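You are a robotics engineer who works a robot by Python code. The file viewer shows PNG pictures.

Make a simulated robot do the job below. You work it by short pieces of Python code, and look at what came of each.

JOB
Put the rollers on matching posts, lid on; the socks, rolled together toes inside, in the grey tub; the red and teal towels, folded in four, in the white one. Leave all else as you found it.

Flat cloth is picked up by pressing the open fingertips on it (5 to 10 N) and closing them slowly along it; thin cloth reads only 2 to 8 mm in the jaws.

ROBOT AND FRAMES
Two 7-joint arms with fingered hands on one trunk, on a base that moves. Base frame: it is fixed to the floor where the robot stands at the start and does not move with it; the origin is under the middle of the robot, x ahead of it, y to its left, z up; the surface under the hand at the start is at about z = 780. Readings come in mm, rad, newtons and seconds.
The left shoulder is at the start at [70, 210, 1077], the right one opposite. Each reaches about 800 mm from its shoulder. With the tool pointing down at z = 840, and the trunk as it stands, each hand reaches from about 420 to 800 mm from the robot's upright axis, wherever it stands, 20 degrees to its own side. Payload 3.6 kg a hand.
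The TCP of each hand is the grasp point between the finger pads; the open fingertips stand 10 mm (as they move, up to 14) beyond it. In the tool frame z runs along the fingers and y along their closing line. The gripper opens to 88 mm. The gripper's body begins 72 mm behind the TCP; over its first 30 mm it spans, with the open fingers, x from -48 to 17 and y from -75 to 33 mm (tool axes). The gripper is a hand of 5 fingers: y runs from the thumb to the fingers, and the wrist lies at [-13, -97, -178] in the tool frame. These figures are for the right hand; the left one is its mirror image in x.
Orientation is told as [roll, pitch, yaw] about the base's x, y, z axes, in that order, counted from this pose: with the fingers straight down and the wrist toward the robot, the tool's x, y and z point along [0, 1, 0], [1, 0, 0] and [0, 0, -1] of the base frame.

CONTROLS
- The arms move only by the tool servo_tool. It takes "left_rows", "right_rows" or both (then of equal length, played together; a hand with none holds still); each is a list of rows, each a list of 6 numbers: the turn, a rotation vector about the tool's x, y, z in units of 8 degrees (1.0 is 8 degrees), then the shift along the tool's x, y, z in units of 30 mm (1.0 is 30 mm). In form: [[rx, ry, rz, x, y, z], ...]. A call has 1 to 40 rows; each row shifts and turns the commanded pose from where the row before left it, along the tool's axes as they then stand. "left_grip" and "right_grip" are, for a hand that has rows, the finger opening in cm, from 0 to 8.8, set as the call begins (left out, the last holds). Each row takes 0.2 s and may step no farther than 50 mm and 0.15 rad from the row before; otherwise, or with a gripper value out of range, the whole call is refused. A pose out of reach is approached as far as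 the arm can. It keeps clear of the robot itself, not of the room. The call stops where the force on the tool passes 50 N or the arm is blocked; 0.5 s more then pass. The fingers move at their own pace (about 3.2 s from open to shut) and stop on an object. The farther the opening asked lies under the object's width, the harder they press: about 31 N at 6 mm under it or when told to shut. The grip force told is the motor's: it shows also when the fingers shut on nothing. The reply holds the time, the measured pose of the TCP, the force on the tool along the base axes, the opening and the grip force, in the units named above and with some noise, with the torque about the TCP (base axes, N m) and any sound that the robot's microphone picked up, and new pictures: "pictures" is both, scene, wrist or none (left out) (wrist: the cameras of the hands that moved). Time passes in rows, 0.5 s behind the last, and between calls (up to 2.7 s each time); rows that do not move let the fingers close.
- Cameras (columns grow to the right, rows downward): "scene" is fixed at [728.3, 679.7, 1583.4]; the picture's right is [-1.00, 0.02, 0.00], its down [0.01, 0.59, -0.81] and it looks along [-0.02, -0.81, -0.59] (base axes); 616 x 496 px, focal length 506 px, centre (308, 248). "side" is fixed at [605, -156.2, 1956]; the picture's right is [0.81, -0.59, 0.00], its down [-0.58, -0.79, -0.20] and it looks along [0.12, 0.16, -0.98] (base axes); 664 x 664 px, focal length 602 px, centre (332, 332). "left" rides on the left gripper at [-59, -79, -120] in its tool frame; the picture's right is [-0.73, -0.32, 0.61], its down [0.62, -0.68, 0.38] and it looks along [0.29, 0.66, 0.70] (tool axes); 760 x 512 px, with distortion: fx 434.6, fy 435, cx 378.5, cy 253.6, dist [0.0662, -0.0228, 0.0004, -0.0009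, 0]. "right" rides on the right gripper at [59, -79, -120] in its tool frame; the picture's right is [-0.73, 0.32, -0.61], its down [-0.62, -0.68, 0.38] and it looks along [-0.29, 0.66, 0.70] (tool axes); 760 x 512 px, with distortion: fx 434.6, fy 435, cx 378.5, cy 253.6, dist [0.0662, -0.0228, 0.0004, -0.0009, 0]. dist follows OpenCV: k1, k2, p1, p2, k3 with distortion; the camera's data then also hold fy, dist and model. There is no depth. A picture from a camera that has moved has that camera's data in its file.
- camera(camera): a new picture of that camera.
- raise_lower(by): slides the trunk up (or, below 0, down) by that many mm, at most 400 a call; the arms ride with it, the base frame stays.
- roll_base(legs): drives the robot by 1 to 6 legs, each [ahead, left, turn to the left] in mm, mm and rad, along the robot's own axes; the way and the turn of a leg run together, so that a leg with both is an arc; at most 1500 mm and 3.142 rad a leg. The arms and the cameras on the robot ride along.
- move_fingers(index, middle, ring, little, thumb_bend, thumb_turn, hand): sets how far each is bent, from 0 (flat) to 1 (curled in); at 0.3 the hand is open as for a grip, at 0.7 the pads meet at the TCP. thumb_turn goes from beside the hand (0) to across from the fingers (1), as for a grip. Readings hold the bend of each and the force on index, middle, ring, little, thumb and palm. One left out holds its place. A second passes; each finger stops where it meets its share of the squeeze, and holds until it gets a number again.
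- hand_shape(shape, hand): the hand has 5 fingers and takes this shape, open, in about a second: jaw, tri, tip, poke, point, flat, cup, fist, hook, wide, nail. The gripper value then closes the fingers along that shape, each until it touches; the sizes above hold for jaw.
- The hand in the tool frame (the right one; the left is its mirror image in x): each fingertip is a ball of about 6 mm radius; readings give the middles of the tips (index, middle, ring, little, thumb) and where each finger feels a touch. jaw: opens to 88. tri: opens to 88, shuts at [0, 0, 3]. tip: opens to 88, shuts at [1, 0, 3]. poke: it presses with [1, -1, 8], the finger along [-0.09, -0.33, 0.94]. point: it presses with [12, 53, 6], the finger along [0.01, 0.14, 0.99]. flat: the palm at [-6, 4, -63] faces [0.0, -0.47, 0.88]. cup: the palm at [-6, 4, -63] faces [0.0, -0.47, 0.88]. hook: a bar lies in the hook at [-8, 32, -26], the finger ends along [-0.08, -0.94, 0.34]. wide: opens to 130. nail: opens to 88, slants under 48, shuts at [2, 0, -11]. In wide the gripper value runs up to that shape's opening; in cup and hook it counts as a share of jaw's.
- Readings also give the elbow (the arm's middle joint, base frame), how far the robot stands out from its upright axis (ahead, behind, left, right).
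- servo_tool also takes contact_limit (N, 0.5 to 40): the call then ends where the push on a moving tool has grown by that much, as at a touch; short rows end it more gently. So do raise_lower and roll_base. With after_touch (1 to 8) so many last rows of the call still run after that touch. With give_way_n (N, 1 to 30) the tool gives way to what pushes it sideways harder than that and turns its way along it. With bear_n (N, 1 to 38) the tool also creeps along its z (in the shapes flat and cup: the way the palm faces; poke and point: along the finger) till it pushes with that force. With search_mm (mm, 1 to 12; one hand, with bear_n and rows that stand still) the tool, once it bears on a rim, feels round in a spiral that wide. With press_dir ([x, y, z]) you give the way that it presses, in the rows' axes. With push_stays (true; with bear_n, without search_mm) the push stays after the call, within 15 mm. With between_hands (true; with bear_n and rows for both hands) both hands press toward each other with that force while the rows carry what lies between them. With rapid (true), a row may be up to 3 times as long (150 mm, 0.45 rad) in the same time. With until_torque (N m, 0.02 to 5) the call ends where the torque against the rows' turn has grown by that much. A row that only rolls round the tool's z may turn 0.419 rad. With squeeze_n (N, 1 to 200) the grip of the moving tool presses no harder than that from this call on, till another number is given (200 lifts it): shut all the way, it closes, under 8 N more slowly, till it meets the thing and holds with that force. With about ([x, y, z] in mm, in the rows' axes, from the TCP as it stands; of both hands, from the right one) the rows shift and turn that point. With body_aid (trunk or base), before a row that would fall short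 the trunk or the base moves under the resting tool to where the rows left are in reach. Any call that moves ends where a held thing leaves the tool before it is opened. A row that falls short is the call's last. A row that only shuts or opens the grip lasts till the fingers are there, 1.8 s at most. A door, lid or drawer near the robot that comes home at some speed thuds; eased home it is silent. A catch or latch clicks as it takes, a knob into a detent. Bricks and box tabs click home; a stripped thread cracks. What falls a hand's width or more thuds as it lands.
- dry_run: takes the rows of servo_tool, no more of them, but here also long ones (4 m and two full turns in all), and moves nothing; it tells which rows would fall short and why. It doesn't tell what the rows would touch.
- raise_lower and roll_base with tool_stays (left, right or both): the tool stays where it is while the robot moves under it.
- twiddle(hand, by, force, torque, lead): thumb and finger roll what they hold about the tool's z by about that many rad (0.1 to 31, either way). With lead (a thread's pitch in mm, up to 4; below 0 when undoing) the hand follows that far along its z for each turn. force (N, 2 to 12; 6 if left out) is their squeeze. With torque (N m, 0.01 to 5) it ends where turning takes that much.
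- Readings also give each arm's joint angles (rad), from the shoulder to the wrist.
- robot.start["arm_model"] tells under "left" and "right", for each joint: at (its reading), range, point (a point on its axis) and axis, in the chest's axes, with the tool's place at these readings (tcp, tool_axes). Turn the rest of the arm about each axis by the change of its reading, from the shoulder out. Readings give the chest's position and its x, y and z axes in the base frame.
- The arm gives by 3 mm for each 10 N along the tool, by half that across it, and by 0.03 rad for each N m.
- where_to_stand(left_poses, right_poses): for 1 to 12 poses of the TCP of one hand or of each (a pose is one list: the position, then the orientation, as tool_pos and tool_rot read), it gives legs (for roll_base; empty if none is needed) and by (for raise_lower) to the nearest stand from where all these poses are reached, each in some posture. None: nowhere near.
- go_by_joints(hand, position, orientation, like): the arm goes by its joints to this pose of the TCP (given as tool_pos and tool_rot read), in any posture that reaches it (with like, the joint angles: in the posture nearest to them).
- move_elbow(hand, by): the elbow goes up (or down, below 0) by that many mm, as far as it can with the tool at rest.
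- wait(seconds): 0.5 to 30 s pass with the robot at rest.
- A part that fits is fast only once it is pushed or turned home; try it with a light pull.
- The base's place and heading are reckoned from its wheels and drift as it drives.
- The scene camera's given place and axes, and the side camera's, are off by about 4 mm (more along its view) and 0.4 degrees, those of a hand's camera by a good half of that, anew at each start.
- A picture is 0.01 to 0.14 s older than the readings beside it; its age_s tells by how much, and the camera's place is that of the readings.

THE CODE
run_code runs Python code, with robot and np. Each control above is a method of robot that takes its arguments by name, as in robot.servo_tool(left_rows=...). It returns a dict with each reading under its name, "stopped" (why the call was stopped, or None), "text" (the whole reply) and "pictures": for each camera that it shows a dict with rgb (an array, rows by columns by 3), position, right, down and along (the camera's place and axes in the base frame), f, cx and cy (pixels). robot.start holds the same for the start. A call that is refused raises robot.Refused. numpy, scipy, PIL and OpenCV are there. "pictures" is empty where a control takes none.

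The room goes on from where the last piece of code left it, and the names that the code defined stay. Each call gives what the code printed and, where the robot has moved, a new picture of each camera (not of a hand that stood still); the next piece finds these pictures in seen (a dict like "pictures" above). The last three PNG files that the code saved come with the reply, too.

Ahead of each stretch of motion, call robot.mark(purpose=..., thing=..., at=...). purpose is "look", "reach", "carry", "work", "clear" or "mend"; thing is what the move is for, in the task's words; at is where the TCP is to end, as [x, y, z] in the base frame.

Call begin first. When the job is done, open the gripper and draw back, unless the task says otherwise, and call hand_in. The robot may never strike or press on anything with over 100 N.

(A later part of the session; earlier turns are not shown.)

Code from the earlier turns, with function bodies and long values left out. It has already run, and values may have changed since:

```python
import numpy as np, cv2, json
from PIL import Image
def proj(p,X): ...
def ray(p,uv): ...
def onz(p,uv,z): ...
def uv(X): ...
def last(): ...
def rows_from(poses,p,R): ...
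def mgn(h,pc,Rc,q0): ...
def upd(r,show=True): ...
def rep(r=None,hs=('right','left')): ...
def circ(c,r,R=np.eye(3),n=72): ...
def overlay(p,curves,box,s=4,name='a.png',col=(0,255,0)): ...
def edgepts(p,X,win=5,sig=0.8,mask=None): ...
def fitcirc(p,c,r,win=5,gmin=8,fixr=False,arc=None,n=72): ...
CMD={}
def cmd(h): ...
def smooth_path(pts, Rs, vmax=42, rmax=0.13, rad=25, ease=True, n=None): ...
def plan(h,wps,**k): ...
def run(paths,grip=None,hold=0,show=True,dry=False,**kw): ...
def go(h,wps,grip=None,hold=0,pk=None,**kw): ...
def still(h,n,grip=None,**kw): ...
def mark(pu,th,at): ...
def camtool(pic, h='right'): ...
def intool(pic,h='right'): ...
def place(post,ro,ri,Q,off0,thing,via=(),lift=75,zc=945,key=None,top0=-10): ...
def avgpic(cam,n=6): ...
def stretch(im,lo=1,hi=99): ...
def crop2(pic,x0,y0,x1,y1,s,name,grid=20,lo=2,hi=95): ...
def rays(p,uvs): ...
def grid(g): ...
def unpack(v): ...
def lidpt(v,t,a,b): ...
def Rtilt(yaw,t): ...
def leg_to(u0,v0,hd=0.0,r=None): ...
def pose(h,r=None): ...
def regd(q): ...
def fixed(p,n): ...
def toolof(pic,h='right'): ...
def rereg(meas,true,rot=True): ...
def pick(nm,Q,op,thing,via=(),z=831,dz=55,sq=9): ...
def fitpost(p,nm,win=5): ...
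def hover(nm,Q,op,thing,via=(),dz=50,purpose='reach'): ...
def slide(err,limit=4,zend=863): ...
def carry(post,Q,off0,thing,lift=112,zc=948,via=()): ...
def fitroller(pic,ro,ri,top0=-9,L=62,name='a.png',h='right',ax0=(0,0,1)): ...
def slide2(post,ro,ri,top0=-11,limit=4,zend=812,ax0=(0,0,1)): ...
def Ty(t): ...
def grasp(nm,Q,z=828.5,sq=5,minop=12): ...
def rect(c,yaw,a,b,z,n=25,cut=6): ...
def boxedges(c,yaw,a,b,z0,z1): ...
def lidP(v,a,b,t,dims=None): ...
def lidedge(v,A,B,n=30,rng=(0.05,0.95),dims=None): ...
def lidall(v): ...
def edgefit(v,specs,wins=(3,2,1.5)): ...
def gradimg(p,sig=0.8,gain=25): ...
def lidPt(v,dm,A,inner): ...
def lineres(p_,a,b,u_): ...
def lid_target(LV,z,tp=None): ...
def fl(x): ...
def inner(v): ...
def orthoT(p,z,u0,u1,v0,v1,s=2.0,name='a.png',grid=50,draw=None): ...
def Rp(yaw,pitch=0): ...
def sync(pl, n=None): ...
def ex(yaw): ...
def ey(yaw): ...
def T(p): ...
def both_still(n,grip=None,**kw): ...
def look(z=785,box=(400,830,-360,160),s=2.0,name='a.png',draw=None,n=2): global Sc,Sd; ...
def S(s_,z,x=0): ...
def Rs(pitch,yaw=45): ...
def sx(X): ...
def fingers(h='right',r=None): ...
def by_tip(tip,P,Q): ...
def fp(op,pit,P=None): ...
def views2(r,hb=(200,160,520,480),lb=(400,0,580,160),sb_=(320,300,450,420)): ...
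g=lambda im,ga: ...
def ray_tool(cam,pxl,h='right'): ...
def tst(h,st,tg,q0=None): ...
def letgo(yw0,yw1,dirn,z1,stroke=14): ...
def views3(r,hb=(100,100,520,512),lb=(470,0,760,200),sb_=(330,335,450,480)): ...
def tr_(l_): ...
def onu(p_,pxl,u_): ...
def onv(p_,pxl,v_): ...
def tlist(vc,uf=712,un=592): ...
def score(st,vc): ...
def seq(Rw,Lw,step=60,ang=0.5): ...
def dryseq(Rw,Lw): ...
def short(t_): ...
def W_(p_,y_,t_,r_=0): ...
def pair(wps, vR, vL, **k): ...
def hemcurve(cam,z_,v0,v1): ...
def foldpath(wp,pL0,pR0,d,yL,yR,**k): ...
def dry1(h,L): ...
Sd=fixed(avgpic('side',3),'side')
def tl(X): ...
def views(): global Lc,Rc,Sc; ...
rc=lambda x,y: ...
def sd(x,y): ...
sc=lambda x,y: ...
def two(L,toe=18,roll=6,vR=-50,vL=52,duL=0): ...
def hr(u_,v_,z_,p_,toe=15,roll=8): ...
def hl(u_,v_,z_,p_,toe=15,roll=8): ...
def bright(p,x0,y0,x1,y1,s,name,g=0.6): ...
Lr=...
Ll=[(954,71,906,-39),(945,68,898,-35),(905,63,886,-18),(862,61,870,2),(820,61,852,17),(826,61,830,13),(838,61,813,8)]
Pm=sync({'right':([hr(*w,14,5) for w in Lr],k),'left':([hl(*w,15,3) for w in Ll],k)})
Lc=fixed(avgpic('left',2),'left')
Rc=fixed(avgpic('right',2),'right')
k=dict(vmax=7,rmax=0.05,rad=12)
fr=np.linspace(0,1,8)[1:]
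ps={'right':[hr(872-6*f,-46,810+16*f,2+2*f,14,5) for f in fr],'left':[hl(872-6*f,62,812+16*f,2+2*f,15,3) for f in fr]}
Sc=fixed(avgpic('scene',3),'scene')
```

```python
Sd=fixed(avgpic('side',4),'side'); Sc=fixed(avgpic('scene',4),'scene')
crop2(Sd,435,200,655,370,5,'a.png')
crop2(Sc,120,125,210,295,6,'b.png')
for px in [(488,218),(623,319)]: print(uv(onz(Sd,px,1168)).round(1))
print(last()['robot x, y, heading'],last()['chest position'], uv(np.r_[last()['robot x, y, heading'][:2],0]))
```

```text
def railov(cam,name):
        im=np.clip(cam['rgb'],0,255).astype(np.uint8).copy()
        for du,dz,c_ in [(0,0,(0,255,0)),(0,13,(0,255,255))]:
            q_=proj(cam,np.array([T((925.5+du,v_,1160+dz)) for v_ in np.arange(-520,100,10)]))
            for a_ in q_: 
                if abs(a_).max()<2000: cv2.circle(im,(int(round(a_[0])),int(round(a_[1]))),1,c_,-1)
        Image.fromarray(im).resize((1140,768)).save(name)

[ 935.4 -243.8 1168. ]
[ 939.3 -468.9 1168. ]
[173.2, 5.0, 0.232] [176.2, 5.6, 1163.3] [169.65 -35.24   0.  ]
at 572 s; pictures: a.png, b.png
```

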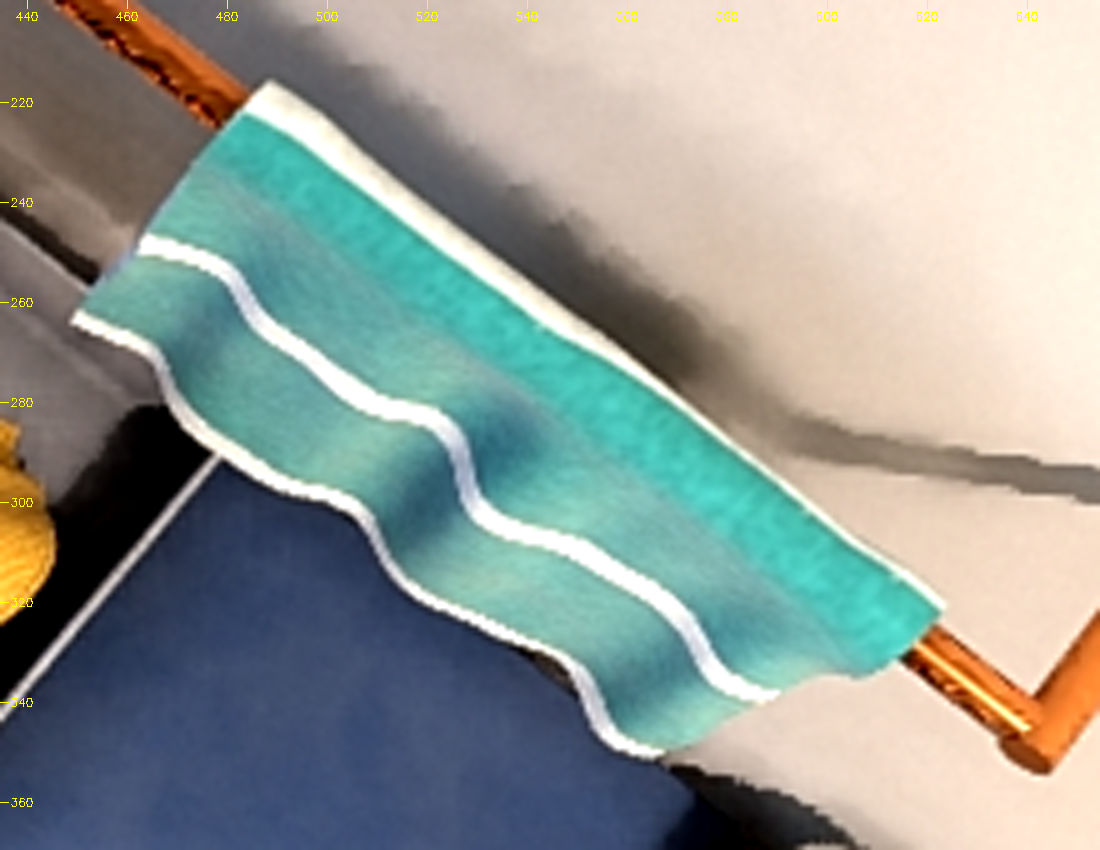

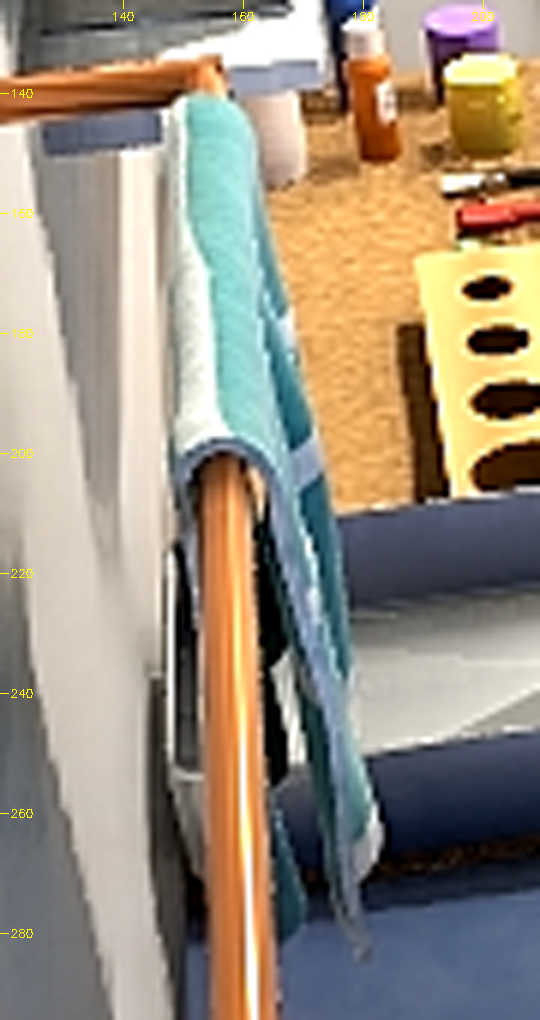

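```python
def oncyl(cam,px,uc=925.5,zc=1160,rad=13.5):
    o_,d_=ray(cam,px); o=uv(o_); d=uv(o_+d_)-o
    a=d[0]**2+d[2]**2; b=2*(d[0]*(o[0]-uc)+d[2]*(o[2]-zc)); c=(o[0]-uc)**2+(o[2]-zc)**2-rad**2
    D_=b*b-4*a*c
    t=(-b-np.sqrt(max(D_,0)))/(2*a); X=o+d*t
    return X.round(1), round(float(np.arctan2(X[0]-uc,X[2]-zc)*rad),1), D_>0
s5=lambda x,y:(435+(x+.5)/5-.5,200+(y+.5)/5-.5)
print('rail edges', [uv(onz(Sd,s5(*p),1160)).round(1).tolist() for p in [(245,103),(218,128),(935,622),(905,652)]])
for p in [(247,110),(400,218),(548,330),(700,435),(850,545),(938,608)]: print('mid',oncyl(Sd,s5(*p)))
for p in [(268,83),(945,607),(200,150),(865,675)]: print('edge',oncyl(Sd,s5(*p)))
s6=lambda x,y:(120+(x+.5)/6-.5,125+(y+.5)/6-.5)
print('front hem left corner',tr_([(Sd,s5(75,318)),(Sc,s6(368,958))]))
print('front quarter left',tr_([(Sd,s5(142,245)),(Sc,s6(315,690))]))
print('front hem right corner',tr_([(Sd,s5(663,752)),(Sc,s6(345,665))]))
```

```text
rail edges [[932.7, -240.6, 1160.0], [921.9, -239.4, 1160.0], [936.3, -473.3, 1160.0], [924.2, -471.9, 1160.0]]
mid (array([ 925. , -243.1, 1173.5]), -0.5, np.True_)
mid (array([ 927.5, -294. , 1173.4]), 2.0, np.True_)
mid (array([ 928.1, -343.8, 1173.2]), 2.7, np.True_)
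mid (array([ 931.6, -392.6, 1172. ]), 6.3, np.True_)
mid (array([ 933.6, -441.3, 1170.8]), 8.6, np.True_)
mid (array([ 935.6, -469.6, 1168.9]), 11.4, np.True_)
edge (array([ 938.5, -242.3, 1166.4]), 15.0, np.False_)
edge (array([ 938.4, -471.5, 1166.3]), 15.0, np.False_)
edge (array([ 912.3, -239.8, 1162.7]), -18.4, np.True_)
edge (array([ 912. , -467.4, 1160.1]), -21.1, np.True_)
front hem left corner (array([ 914.2, -233.7,  995.1]), [[-0.3, 0.2], [-0.4, -0.1]])
front quarter left (array([ 912.6, -240.7, 1088. ]), [[0.8, -0.7], [0.9, 0.3]])
front hem right corner (array([ 928.5, -474.6,  946.6]), [[-6.6, 4.7], [-5.9, -1.8]])
at 572 s; pictures: none, as the robot has not moved
```

```python
def pr2(c,z,psi,half,toe,pR,pL=None,roll=0):
    pL=pR if pL is None else pL
    e=np.array([-np.sin(np.radians(psi)),np.cos(np.radians(psi))]); c=np.array(c,float)
    return W_((*(c-e*half),z),psi+toe,pR,roll),W_((*(c+e*half),z),psi-toe,pL,-roll)
def seq(L): return {'right':[x[0] for x in L],'left':[x[1] for x in L]}
def dv(psi): return np.array([np.cos(np.radians(psi)),np.sin(np.radians(psi))])
for psi,C in [(45,(620,-60)),(50,(620,-40)),(55,(620,-30)),(60,(620,-20))]:
    C=np.array(C,float); d=dv(psi); F_=C+62*d
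    L=[pr2((790,-35),1100,0,86,0,-10),pr2((680,-60),1060,psi*.6,86,10,0),pr2(F_-165*d,960,psi,86,15,10),pr2(F_-110*d,925,psi,86,15,12),pr2(F_-50*d,885,psi,86,15,16),pr2(F_,804,psi,86,15,25),pr2(F_+25*d,870,psi,86,15,10)]
    p2=psi-90
    L+=[pr2(C,900,psi*.5+p2*.5,80,12,0,None,3),pr2(C,860,p2,57,15,0,None,4),pr2(C,795,p2,57,15,0,None,4),pr2(C+[20,10],990,p2,57,15,-5,None,4),pr2((800,3),1010,0,57,15,-15,None,4),pr2((952,3),930,0,57,15,-36,None,4)]
    t=run(seq(L),dry=True); print(psi,'\n'.join(l for l in t.split('\n') if 'fingertips' not in l)[:900])
```

```text
45 every row is in reach
50 every row is in reach
55 every row is in reach
60 every row is in reach
at 572 s; pictures: scene, side
```

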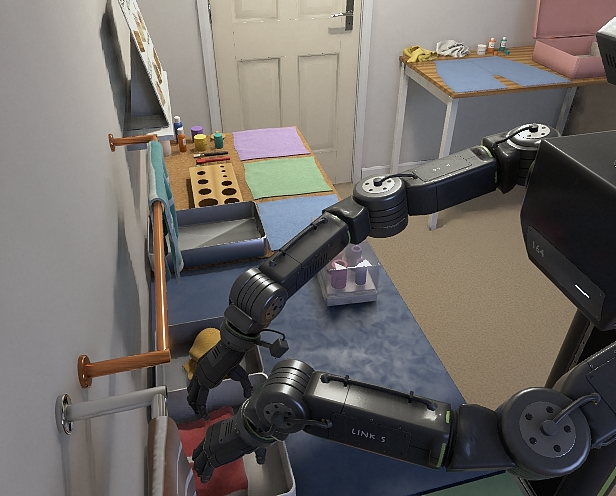

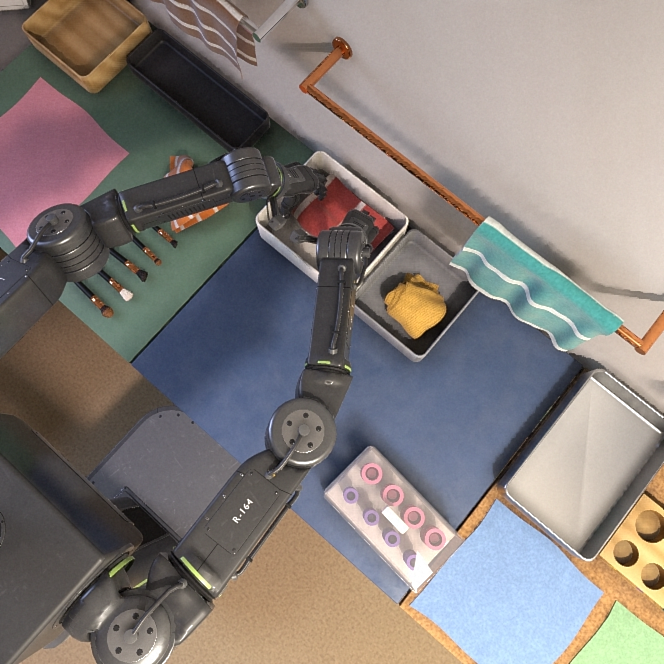

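```python
mark('reach','teal towel',T((800,-441,1225)))
v0n=-35.2; dvs=-310
k=dict(vmax=38,rad=50)
Pm=sync({'right':([hr(850,-55,960,2,12,4),W_((790,-105,1100),4,-8),W_((800,-441-dvs,1228),0,-15)],k),'left':([hl(850,62,960,2,12,2),W_((790,50,1100),-4,-8),W_((800,-269-dvs,1228),0,-13)],k)})
print(short(run(dict(Pm),dry=True)))
print(short(run({'right':Pm['right'][::3]+[W_((928,-441-dvs,1222),0,-15),W_((928,-441-dvs,1162),0,-15)],'left':Pm['left'][::3]+[W_((928,-269-dvs,1222),0,-13),W_((928,-269-dvs,1162),0,-13)]},dry=True)))
r=run(Pm,grip=42)
look(800,(760,1020,-140,160),3,'a.png');
Sc=fixed(avgpic('scene',3),'scene'); bright(Sc,130,300,360,496,5,'b.png',0.8)
print(leg_to(168,v0n+dvs))
```

```text
every row is in reach
left hand would fall short: row 5 (row 5: the arm is stretched; short by 8.0 mm and 0.0 rad; another posture of the arm reaches the last pose; with bo
  err right [ 2.  -0.3 -1.6] [-0.1  0.6  0. ] rows 11
  err left [-0.3 -0.9 -1.3] [ 0.2  0.2 -0.1] rows 11
t 574.8 stopped None
  right uv [ 801.9 -131.7 1226.4] rpyT [ -0.  -14.4   0. ] F [-1.2, -0.2, -0.3] open 42.6 gf 0.1 ff [0.0, 0.1, 0.0, 0.1, 0.0, 0.0]
  left uv [ 799.5   40.2 1226.7] rpyT [  0.3 -12.9  -0.1] F [-1.1, -0.3, -0.9] open 41.6 gf 0.0 ff [0.0, 0.1, 0.0, 0.1, 0.0, 0.0]
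  >> ["left joints allow a turn about the tool's z of: [1.396, -1.047]", "right joints allow a turn about the tool's z of: [1.047, -1.396]"]
[-1.392105492865173, -309.9612583745554, 0.001668927286302524]
at 575 s; pictures: scene, right, left, side, a.png, b.png
```

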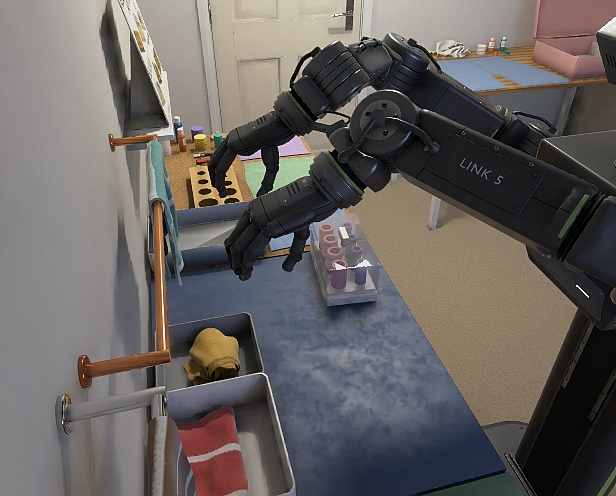

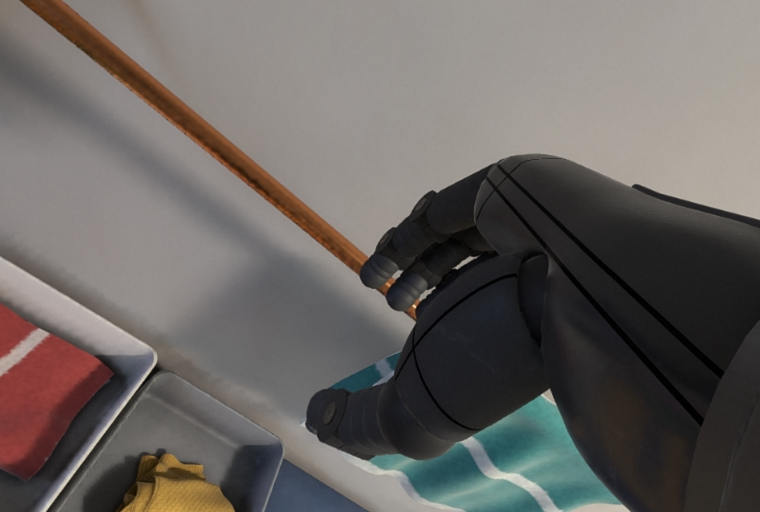

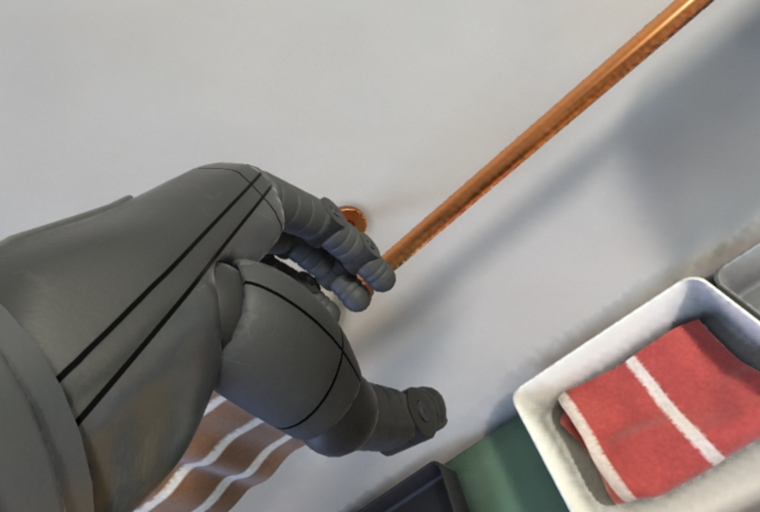

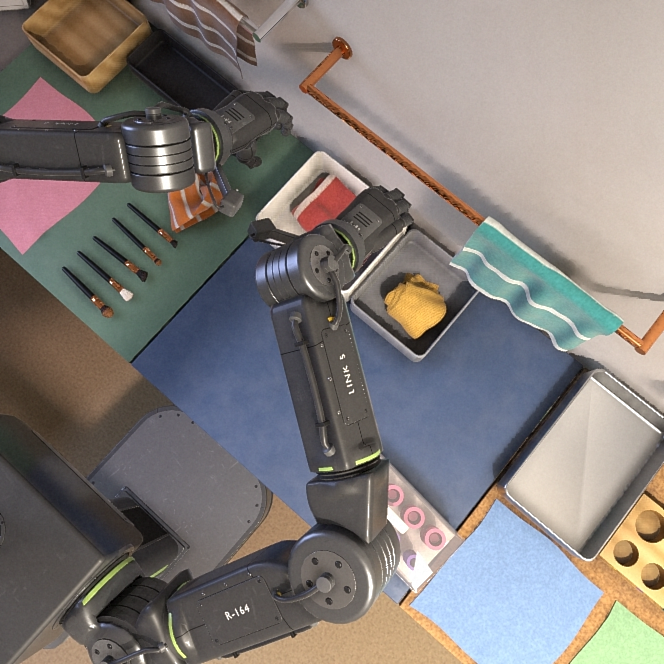

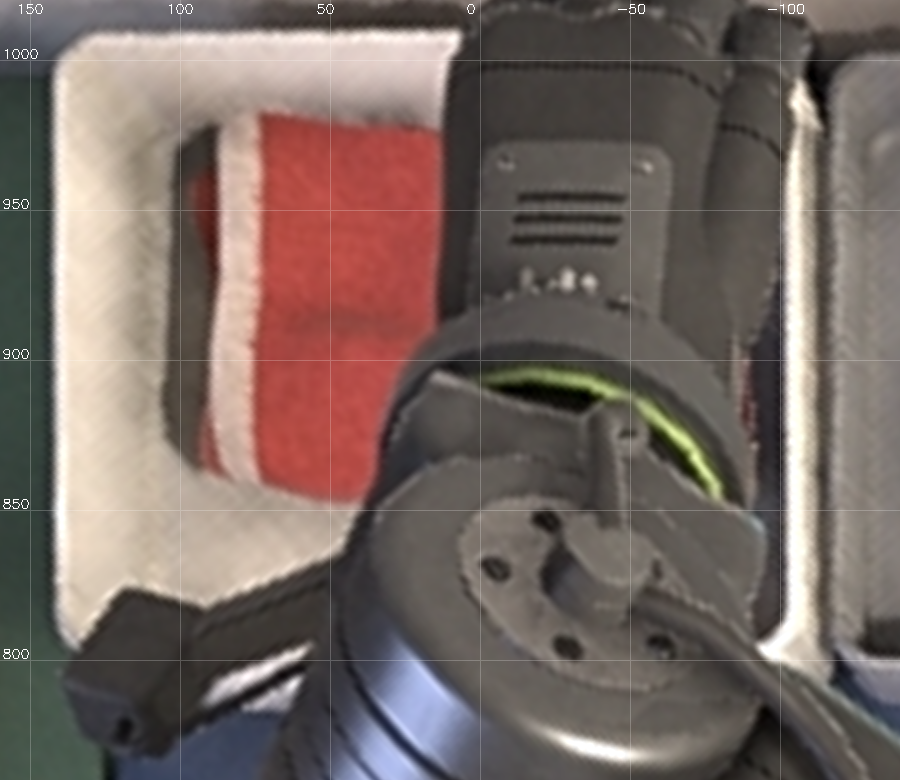

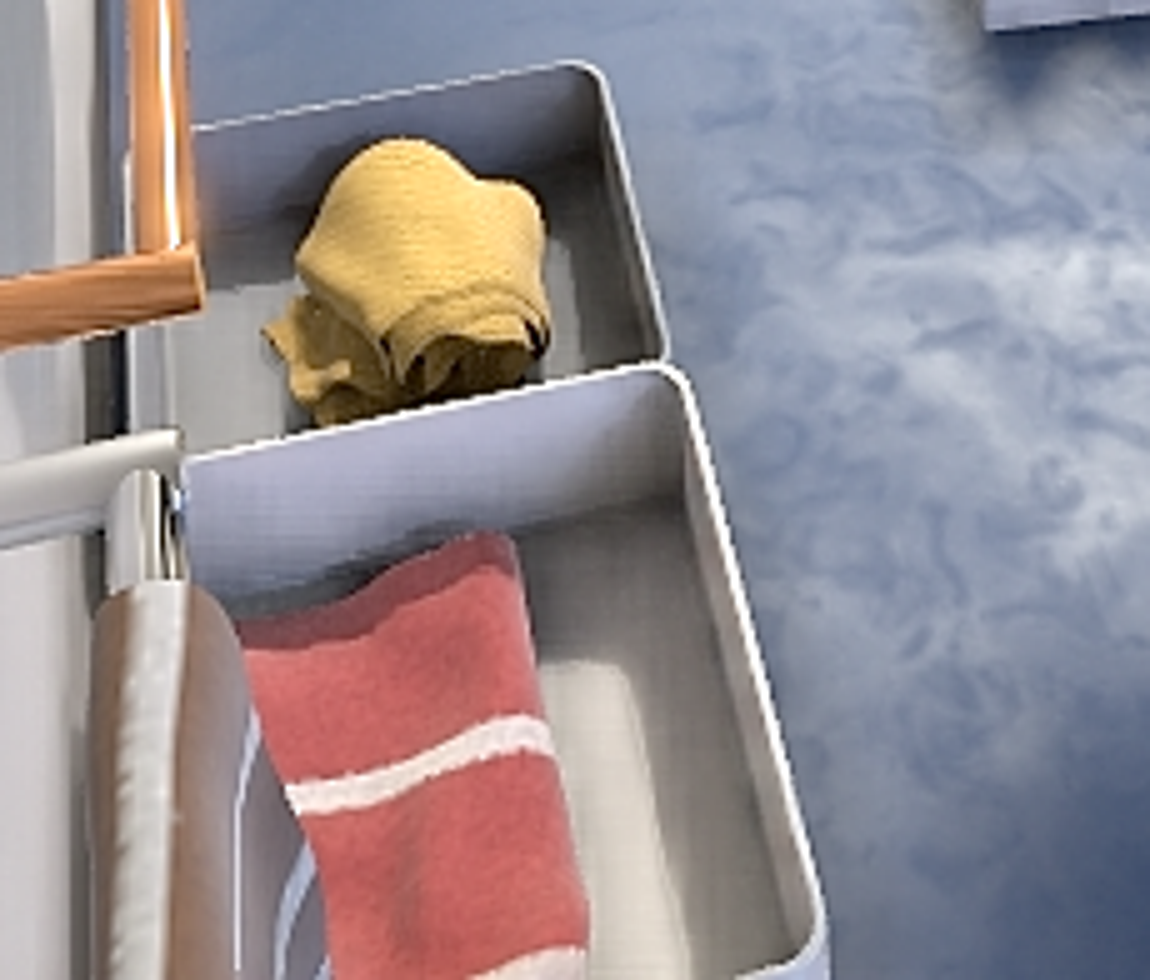

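```python
Lc0=fixed(avgpic('left',1),'left'); Rc0=fixed(avgpic('right',1),'right')
def railpix(cam,v_list,uc=928.5,zc=1159):
    # offset (px) of the bare rail's centre line from its predicted place
    out=[]
    im=cam['rgb'].astype(float)
    for v_ in v_list:
        a,b=proj(cam,np.array([T((uc,v_,zc)),T((uc,v_+5,zc))])); t=(b-a)/np.linalg.norm(b-a); n=np.array([-t[1],t[0]])
        s=np.arange(-45,45.1,0.5); P_=a+s[:,None]*n
        if not(5<a[0]<755 and 5<a[1]<507): out.append(None); continue
        c=cv2.remap(im.astype(np.float32),P_[:,0:1].astype(np.float32),P_[:,1:2].astype(np.float32),cv2.INTER_LINEAR)[:,0]
        m=(c[:,0]-c[:,2])/(c.sum(1)+1)>0.16
        dist=np.linalg.norm(T((uc,v_,zc))-cam['position'])
        out.append((v_,round(float((s[m].min()+s[m].max())/2*dist/435),1),round(float((s[m].max()-s[m].min())*dist/435),1)) if m.any() else None)
    return out
print(railpix(Lc0,[20,-20,-60,-100,-140])); print(railpix(Rc0,[-110,-70,-30,10,50]))
r=robot.roll_base(legs=[leg_to(170,-353)]); upd(r); CMD['left']=CMD['right']=None
rep(r,('left','right')); print(r['robot x, y, heading'],uv(np.r_[r['robot x, y, heading'][:2],0]))
Lc=fixed(avgpic('left',1),'left'); Rc=fixed(avgpic('right',1),'right')
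print(railpix(Lc,[-230,-220,-480,-490])); print(railpix(Rc,[-230,-200,-160,-120]))
Image.fromarray(np.vstack([Lc['rgb'],Rc['rgb']]).clip(0,255).astype(np.uint8)).save('c.png')
```

```text
[(20, -1.3, 12.8), (-20, -1.3, 13.3), (-60, -1.0, 14.1), (-100, -0.9, 15.5), (-140, -0.9, 16.9)]
[(-110, -0.3, 13.2), (-70, -0.3, 13.7), (-30, -0.8, 14.9), (10, -0.9, 16.0), (50, -1.1, 17.8)]
t 577.1 stopped None
  right uv [ 803.9 -442.3 1226.6] rpyT [ -0.2 -14.5   0.7] F [-1.1, -0.5, 0.3] open 42.6 gf 0.1 ff [0.0, 0.0, 0.0, 0.0, 0.1, 0.1]
  left uv [ 800.3 -270.2 1226.6] rpyT [  0.2 -12.9   0.4] F [-1.1, -0.2, -0.5] open 41.6 gf 0.1 ff [0.0, 0.0, 0.0, 0.0, 0.0, 0.0]
t 577.1 stopped None
  left uv [ 800.3 -270.2 1226.6] rpyT [  0.2 -12.9   0.4] F [-1.1, -0.2, -0.5] open 41.6 gf 0.1 ff [0.0, 0.0, 0.0, 0.0, 0.0, 0.0]
  right uv [ 803.9 -442.3 1226.6] rpyT [ -0.2 -14.5   0.7] F [-1.1, -0.5, 0.3] open 42.6 gf 0.1 ff [0.0, 0.0, 0.0, 0.0, 0.1, 0.1]
[246.1, -302.3, 0.243] [ 169.41 -351.07    0.  ]
[None, (-220, -5.3, 0.7), None, None]
[None, None, None, None]
at 577 s; pictures: scene, right, left, side, c.png
```

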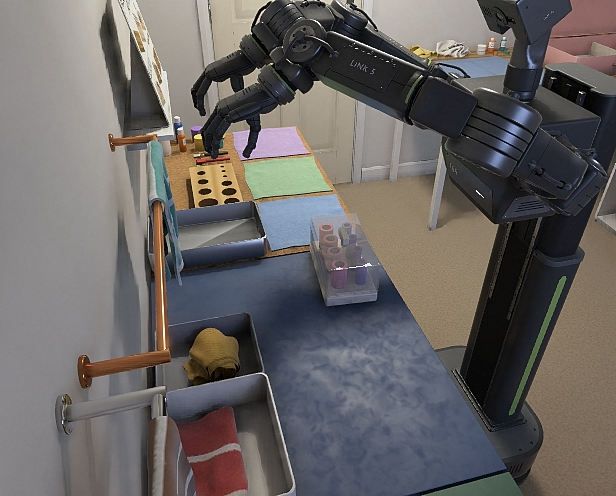

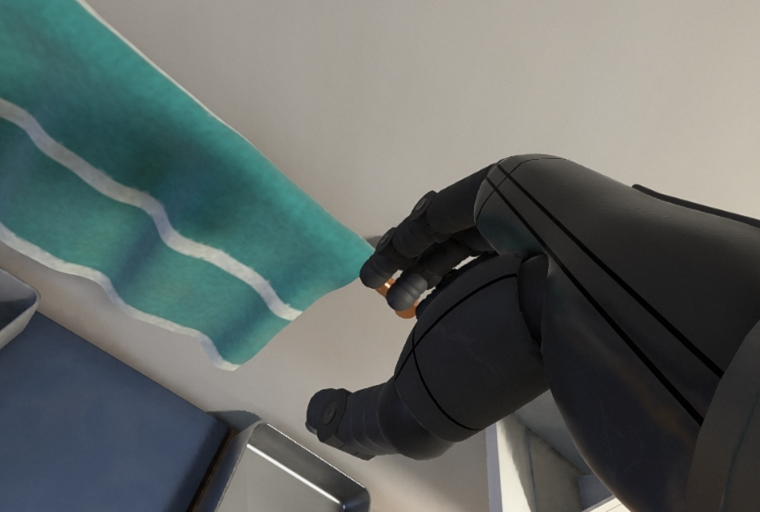

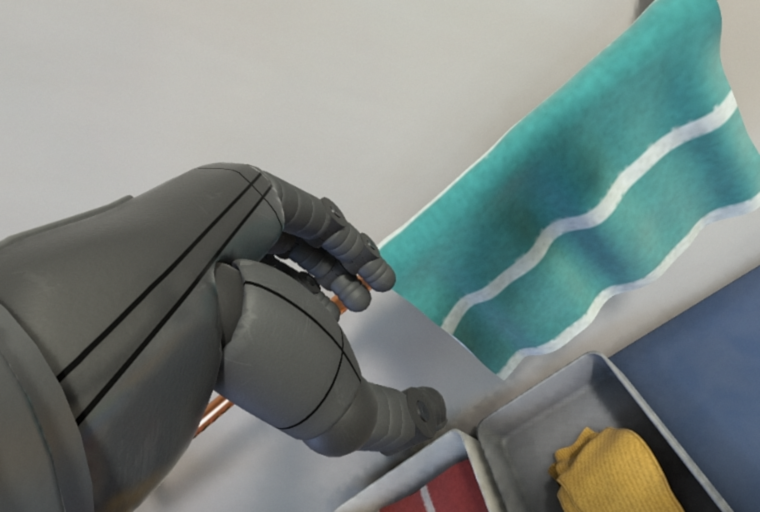

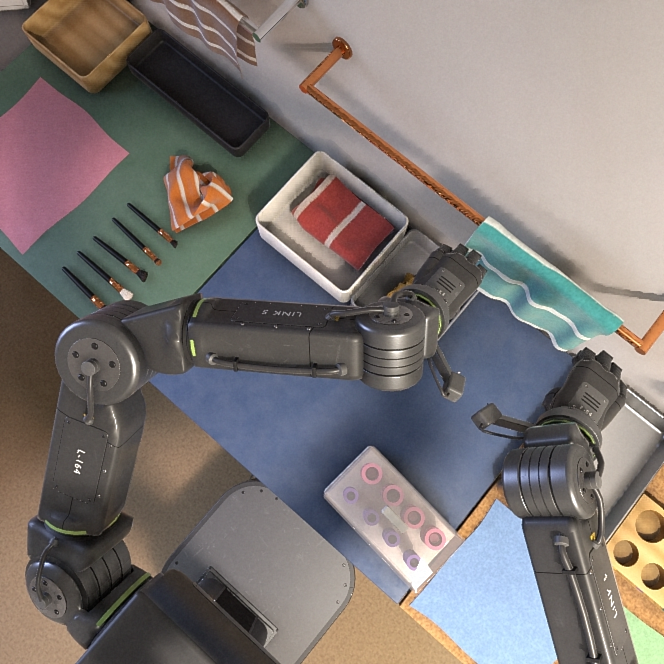

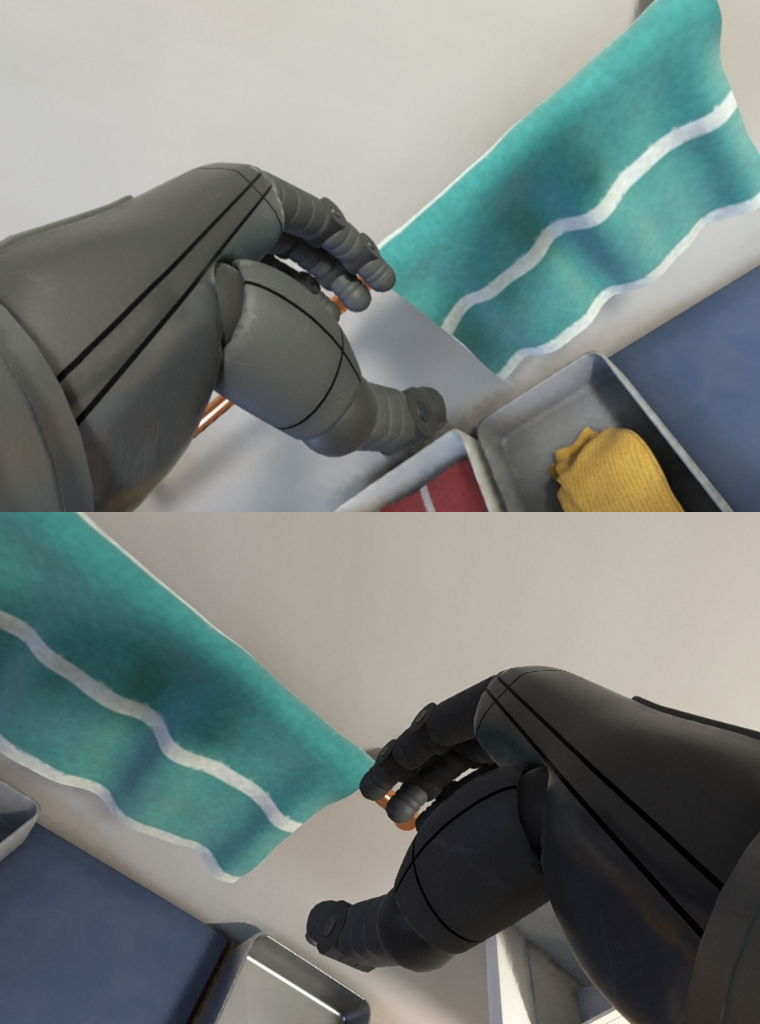

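```python
Sd=fixed(avgpic('side',3),'side')
print(railpix(Lc,[-40,-20,0,20]))
def ov2(cam):
    im=np.clip(cam['rgb'],0,255).astype(np.uint8).copy()
    P_=[(928.5,v_,1159) for v_ in np.arange(-520,100,10)]
    for a_ in proj(cam,np.array([T(p) for p in P_])):
        if abs(a_).max()<2000: cv2.circle(im,(int(round(a_[0])),int(round(a_[1]))),1,(255,255,0),-1)
    P_=[(928.5,v_,1159) for v_ in (-241,-469)]+[(986,-302,842),(986,-124,842),(985,-112,861),(914,-234,995)]
    for a_ in proj(cam,np.array([T(p) for p in P_])):
        if abs(a_).max()<2000: cv2.circle(im,(int(round(a_[0])),int(round(a_[1]))),3,(255,0,0),-1)
    return im
Image.fromarray(np.vstack([ov2(Lc),ov2(Rc)])).resize((1140,1536)).save('c.png')
print('hem left corner',tr_([(Lc,(503,378)),(Sd,s5(75,318))]))
print('quarter left',tr_([(Lc,(446,329)),(Sd,s5(142,245))]))
print('quarter right',tr_([(Rc,(300,312)),(Sd,s5(778,693))]),tr_([(Rc,(300,312)),(Lc,(735,98))]))
print('hem right',tr_([(Rc,(237,368)),(Sd,s5(663,752))]))
# the hand cameras' bodies seen from the side camera
for h,px in (('left',(454,388)),('right',(485,418))):
    p_,R_=pose(h); c=p_+R_@np.array([-59 if h=='left' else 59,-79,-120.]); print(h,proj(Sd,c[None])[0].round(1),px)
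```

```text
[(-40, -3.3, 11.3), (-20, -8.3, 1.9), None, None]
hem left corner (array([ 910.4, -232.7, 1002.5]), [[0.6, -2.6], [-1.4, 0.1]])
quarter left (array([ 906.5, -239.2, 1095.4]), [[1.0, -2.7], [-1.4, -0.1]])
quarter right (array([ 918.3, -462.2, 1101.5]), [[2.4, 2.2], [-1.1, -1.2]]) (array([ 921.7, -461.1, 1095.3]), [[-2.2, 2.2], [-2.4, -3.0]])
hem right (array([ 918.8, -464.9, 1008.2]), [[1.9, 1.5], [-0.9, -0.9]])
left [452.3 372.7] (454, 388)
right [491.9 406.6] (485, 418)
at 577 s; pictures: c.png
```

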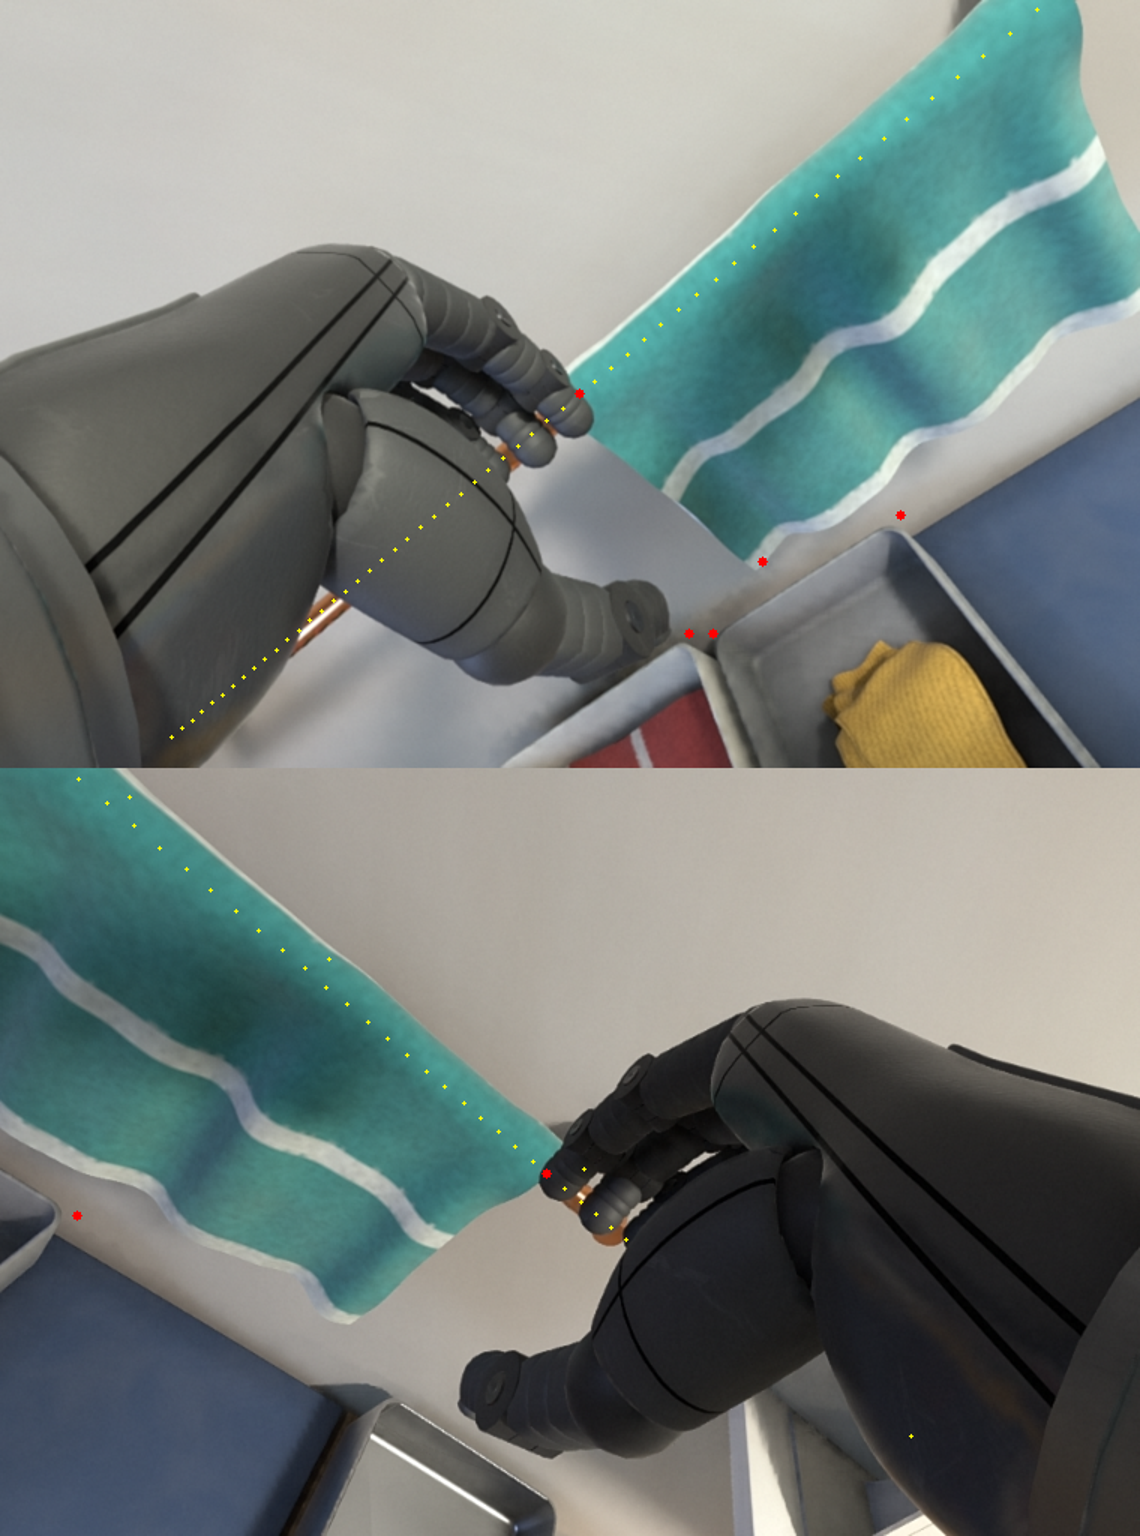

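```python
def ortho_pair(cams,z,box,s,name):
    ims=[orthoT(c,z,*box,s,None,grid=0) for c in cams]
    out=[]
    for im in ims:
        im=np.clip((im/ max(np.percentile(im,98),1))**0.8*255,0,255).astype(np.uint8).copy()
        for x in range(int(np.ceil(box[0]/20))*20,int(box[1]),20): cv2.line(im,(0,int((box[1]-x)*s)),(im.shape[1],int((box[1]-x)*s)),(255,255,0),1); cv2.putText(im,str(x),(2,int((box[1]-x)*s)-2),0,0.4,(255,255,255),1)
        for y in range(int(np.ceil(box[2]/20))*20,int(box[3]),20): cv2.line(im,(int((box[3]-y)*s),0),(int((box[3]-y)*s),im.shape[0]),(255,255,0),1); cv2.putText(im,str(y),(int((box[3]-y)*s)+2,12),0,0.4,(255,255,255),1)
        out.append(im)
    Image.fromarray(np.hstack(out)).save(name)
ortho_pair([Lc0,Rc0,Lc,Sd],861,(930,1000,-135,-75),5,'a.png')
ortho_pair([Rc0,Lc,Rc],842,(930,1000,-325,-255),5,'b.png')
```

```text
at 577 s; pictures: a.png, b.png
```

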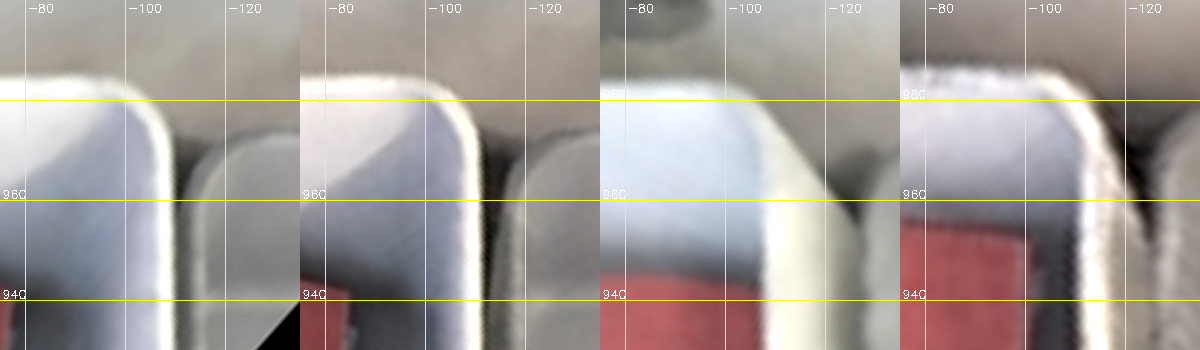

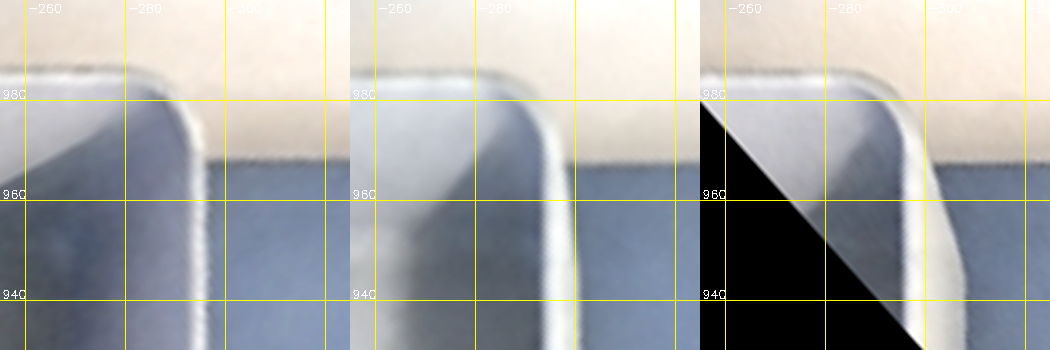

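```python
import inspect
rep(last(),('right','left'))
```

```text
t 577.1 stopped None
  right uv [ 803.9 -442.3 1226.6] rpyT [ -0.2 -14.5   0.7] F [-1.1, -0.5, 0.3] open 42.6 gf 0.1 ff [0.0, 0.0, 0.0, 0.0, 0.1, 0.1]
  left uv [ 800.3 -270.2 1226.6] rpyT [  0.2 -12.9   0.4] F [-1.1, -0.2, -0.5] open 41.6 gf 0.1 ff [0.0, 0.0, 0.0, 0.0, 0.0, 0.0]
at 577 s; pictures: none, as the robot has not moved
```

```python
from PIL import Image
for c in ('scene','side'):
    p_=robot.camera(camera=c)['pictures'][c]
    Image.fromarray(p_['rgb']).resize((p_['rgb'].shape[1]*2,p_['rgb'].shape[0]*2),Image.LANCZOS).save(c+'.png')
a_=robot.camera(camera='left')['pictures']['left']['rgb']; b_=robot.camera(camera='right')['pictures']['right']['rgb']
Image.fromarray(np.hstack([a_,b_])).save('lr.png')
print(last()['text'])
```

```text
clock: 577.1
left_tool_pos: [844.9, -79.4, 1226.6]
left_tool_rot: [0.004, -0.225, 0.237]
left_ft_force: [-1.1, -0.2, -0.5]
left_moment: [0.03, -0.15, 0.03]
left_opening: 41.6
left_grip_force: 0.1
left_shape: jaw
left_bend: [0.52, 0.51, 0.51, 0.51, 0.5, 1.0]
left_finger forces: [0.0, 0.0, 0.0, 0.0, 0.0, 0.0]
left_fingertips: [[-4.9, 26.3, 2.5], [9.1, 27.4, 3.5], [22.8, 28.6, -0.4], [34.3, 29.6, -10.6], [-0.1, -27.3, 2.3]]
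left_joint angles: [2.168, 0.419, -1.766, 1.401, 1.358, -1.232, 1.04]
left_elbow: [478.0, 68.0, 1322.0]
right_tool_pos: [887.5, -246.2, 1226.6]
right_tool_rot: [-0.003, -0.253, 0.241]
right_ft_force: [-1.1, -0.5, 0.3]
right_moment: [0.07, -0.1, 0.01]
right_opening: 42.6
right_grip_force: 0.1
right_shape: jaw
right_bend: [0.51, 0.51, 0.51, 0.51, 0.5, 1.0]
right_finger forces: [0.0, 0.0, 0.0, 0.0, 0.1, 0.1]
right_fingertips: [[5.2, 27.5, 3.7], [-9.2, 27.1, 2.8], [-22.8, 27.6, 0.4], [-36.3, 28.6, -11.7], [-0.2, -28.2, 2.2]]
right_joint angles: [2.135, 0.489, -1.719, 1.452, 1.295, -1.239, 1.033]
right_elbow: [628.0, -552.0, 1312.0]
trunk travel left (down, up): [-699.0, 241.0]
robot x, y, heading: [246.1, -302.3, 0.243]
stands out: [680.0, 270.0, 380.0, 400.0]
chest position: [249.1, -303.8, 1163.2]
chest axes: [[0.9712, 0.2382, -0.0034], [-0.2382, 0.9712, -0.0022], [0.0027, 0.003, 1.0]]
at 577 s; pictures: scene.png, side.png, lr.png
```

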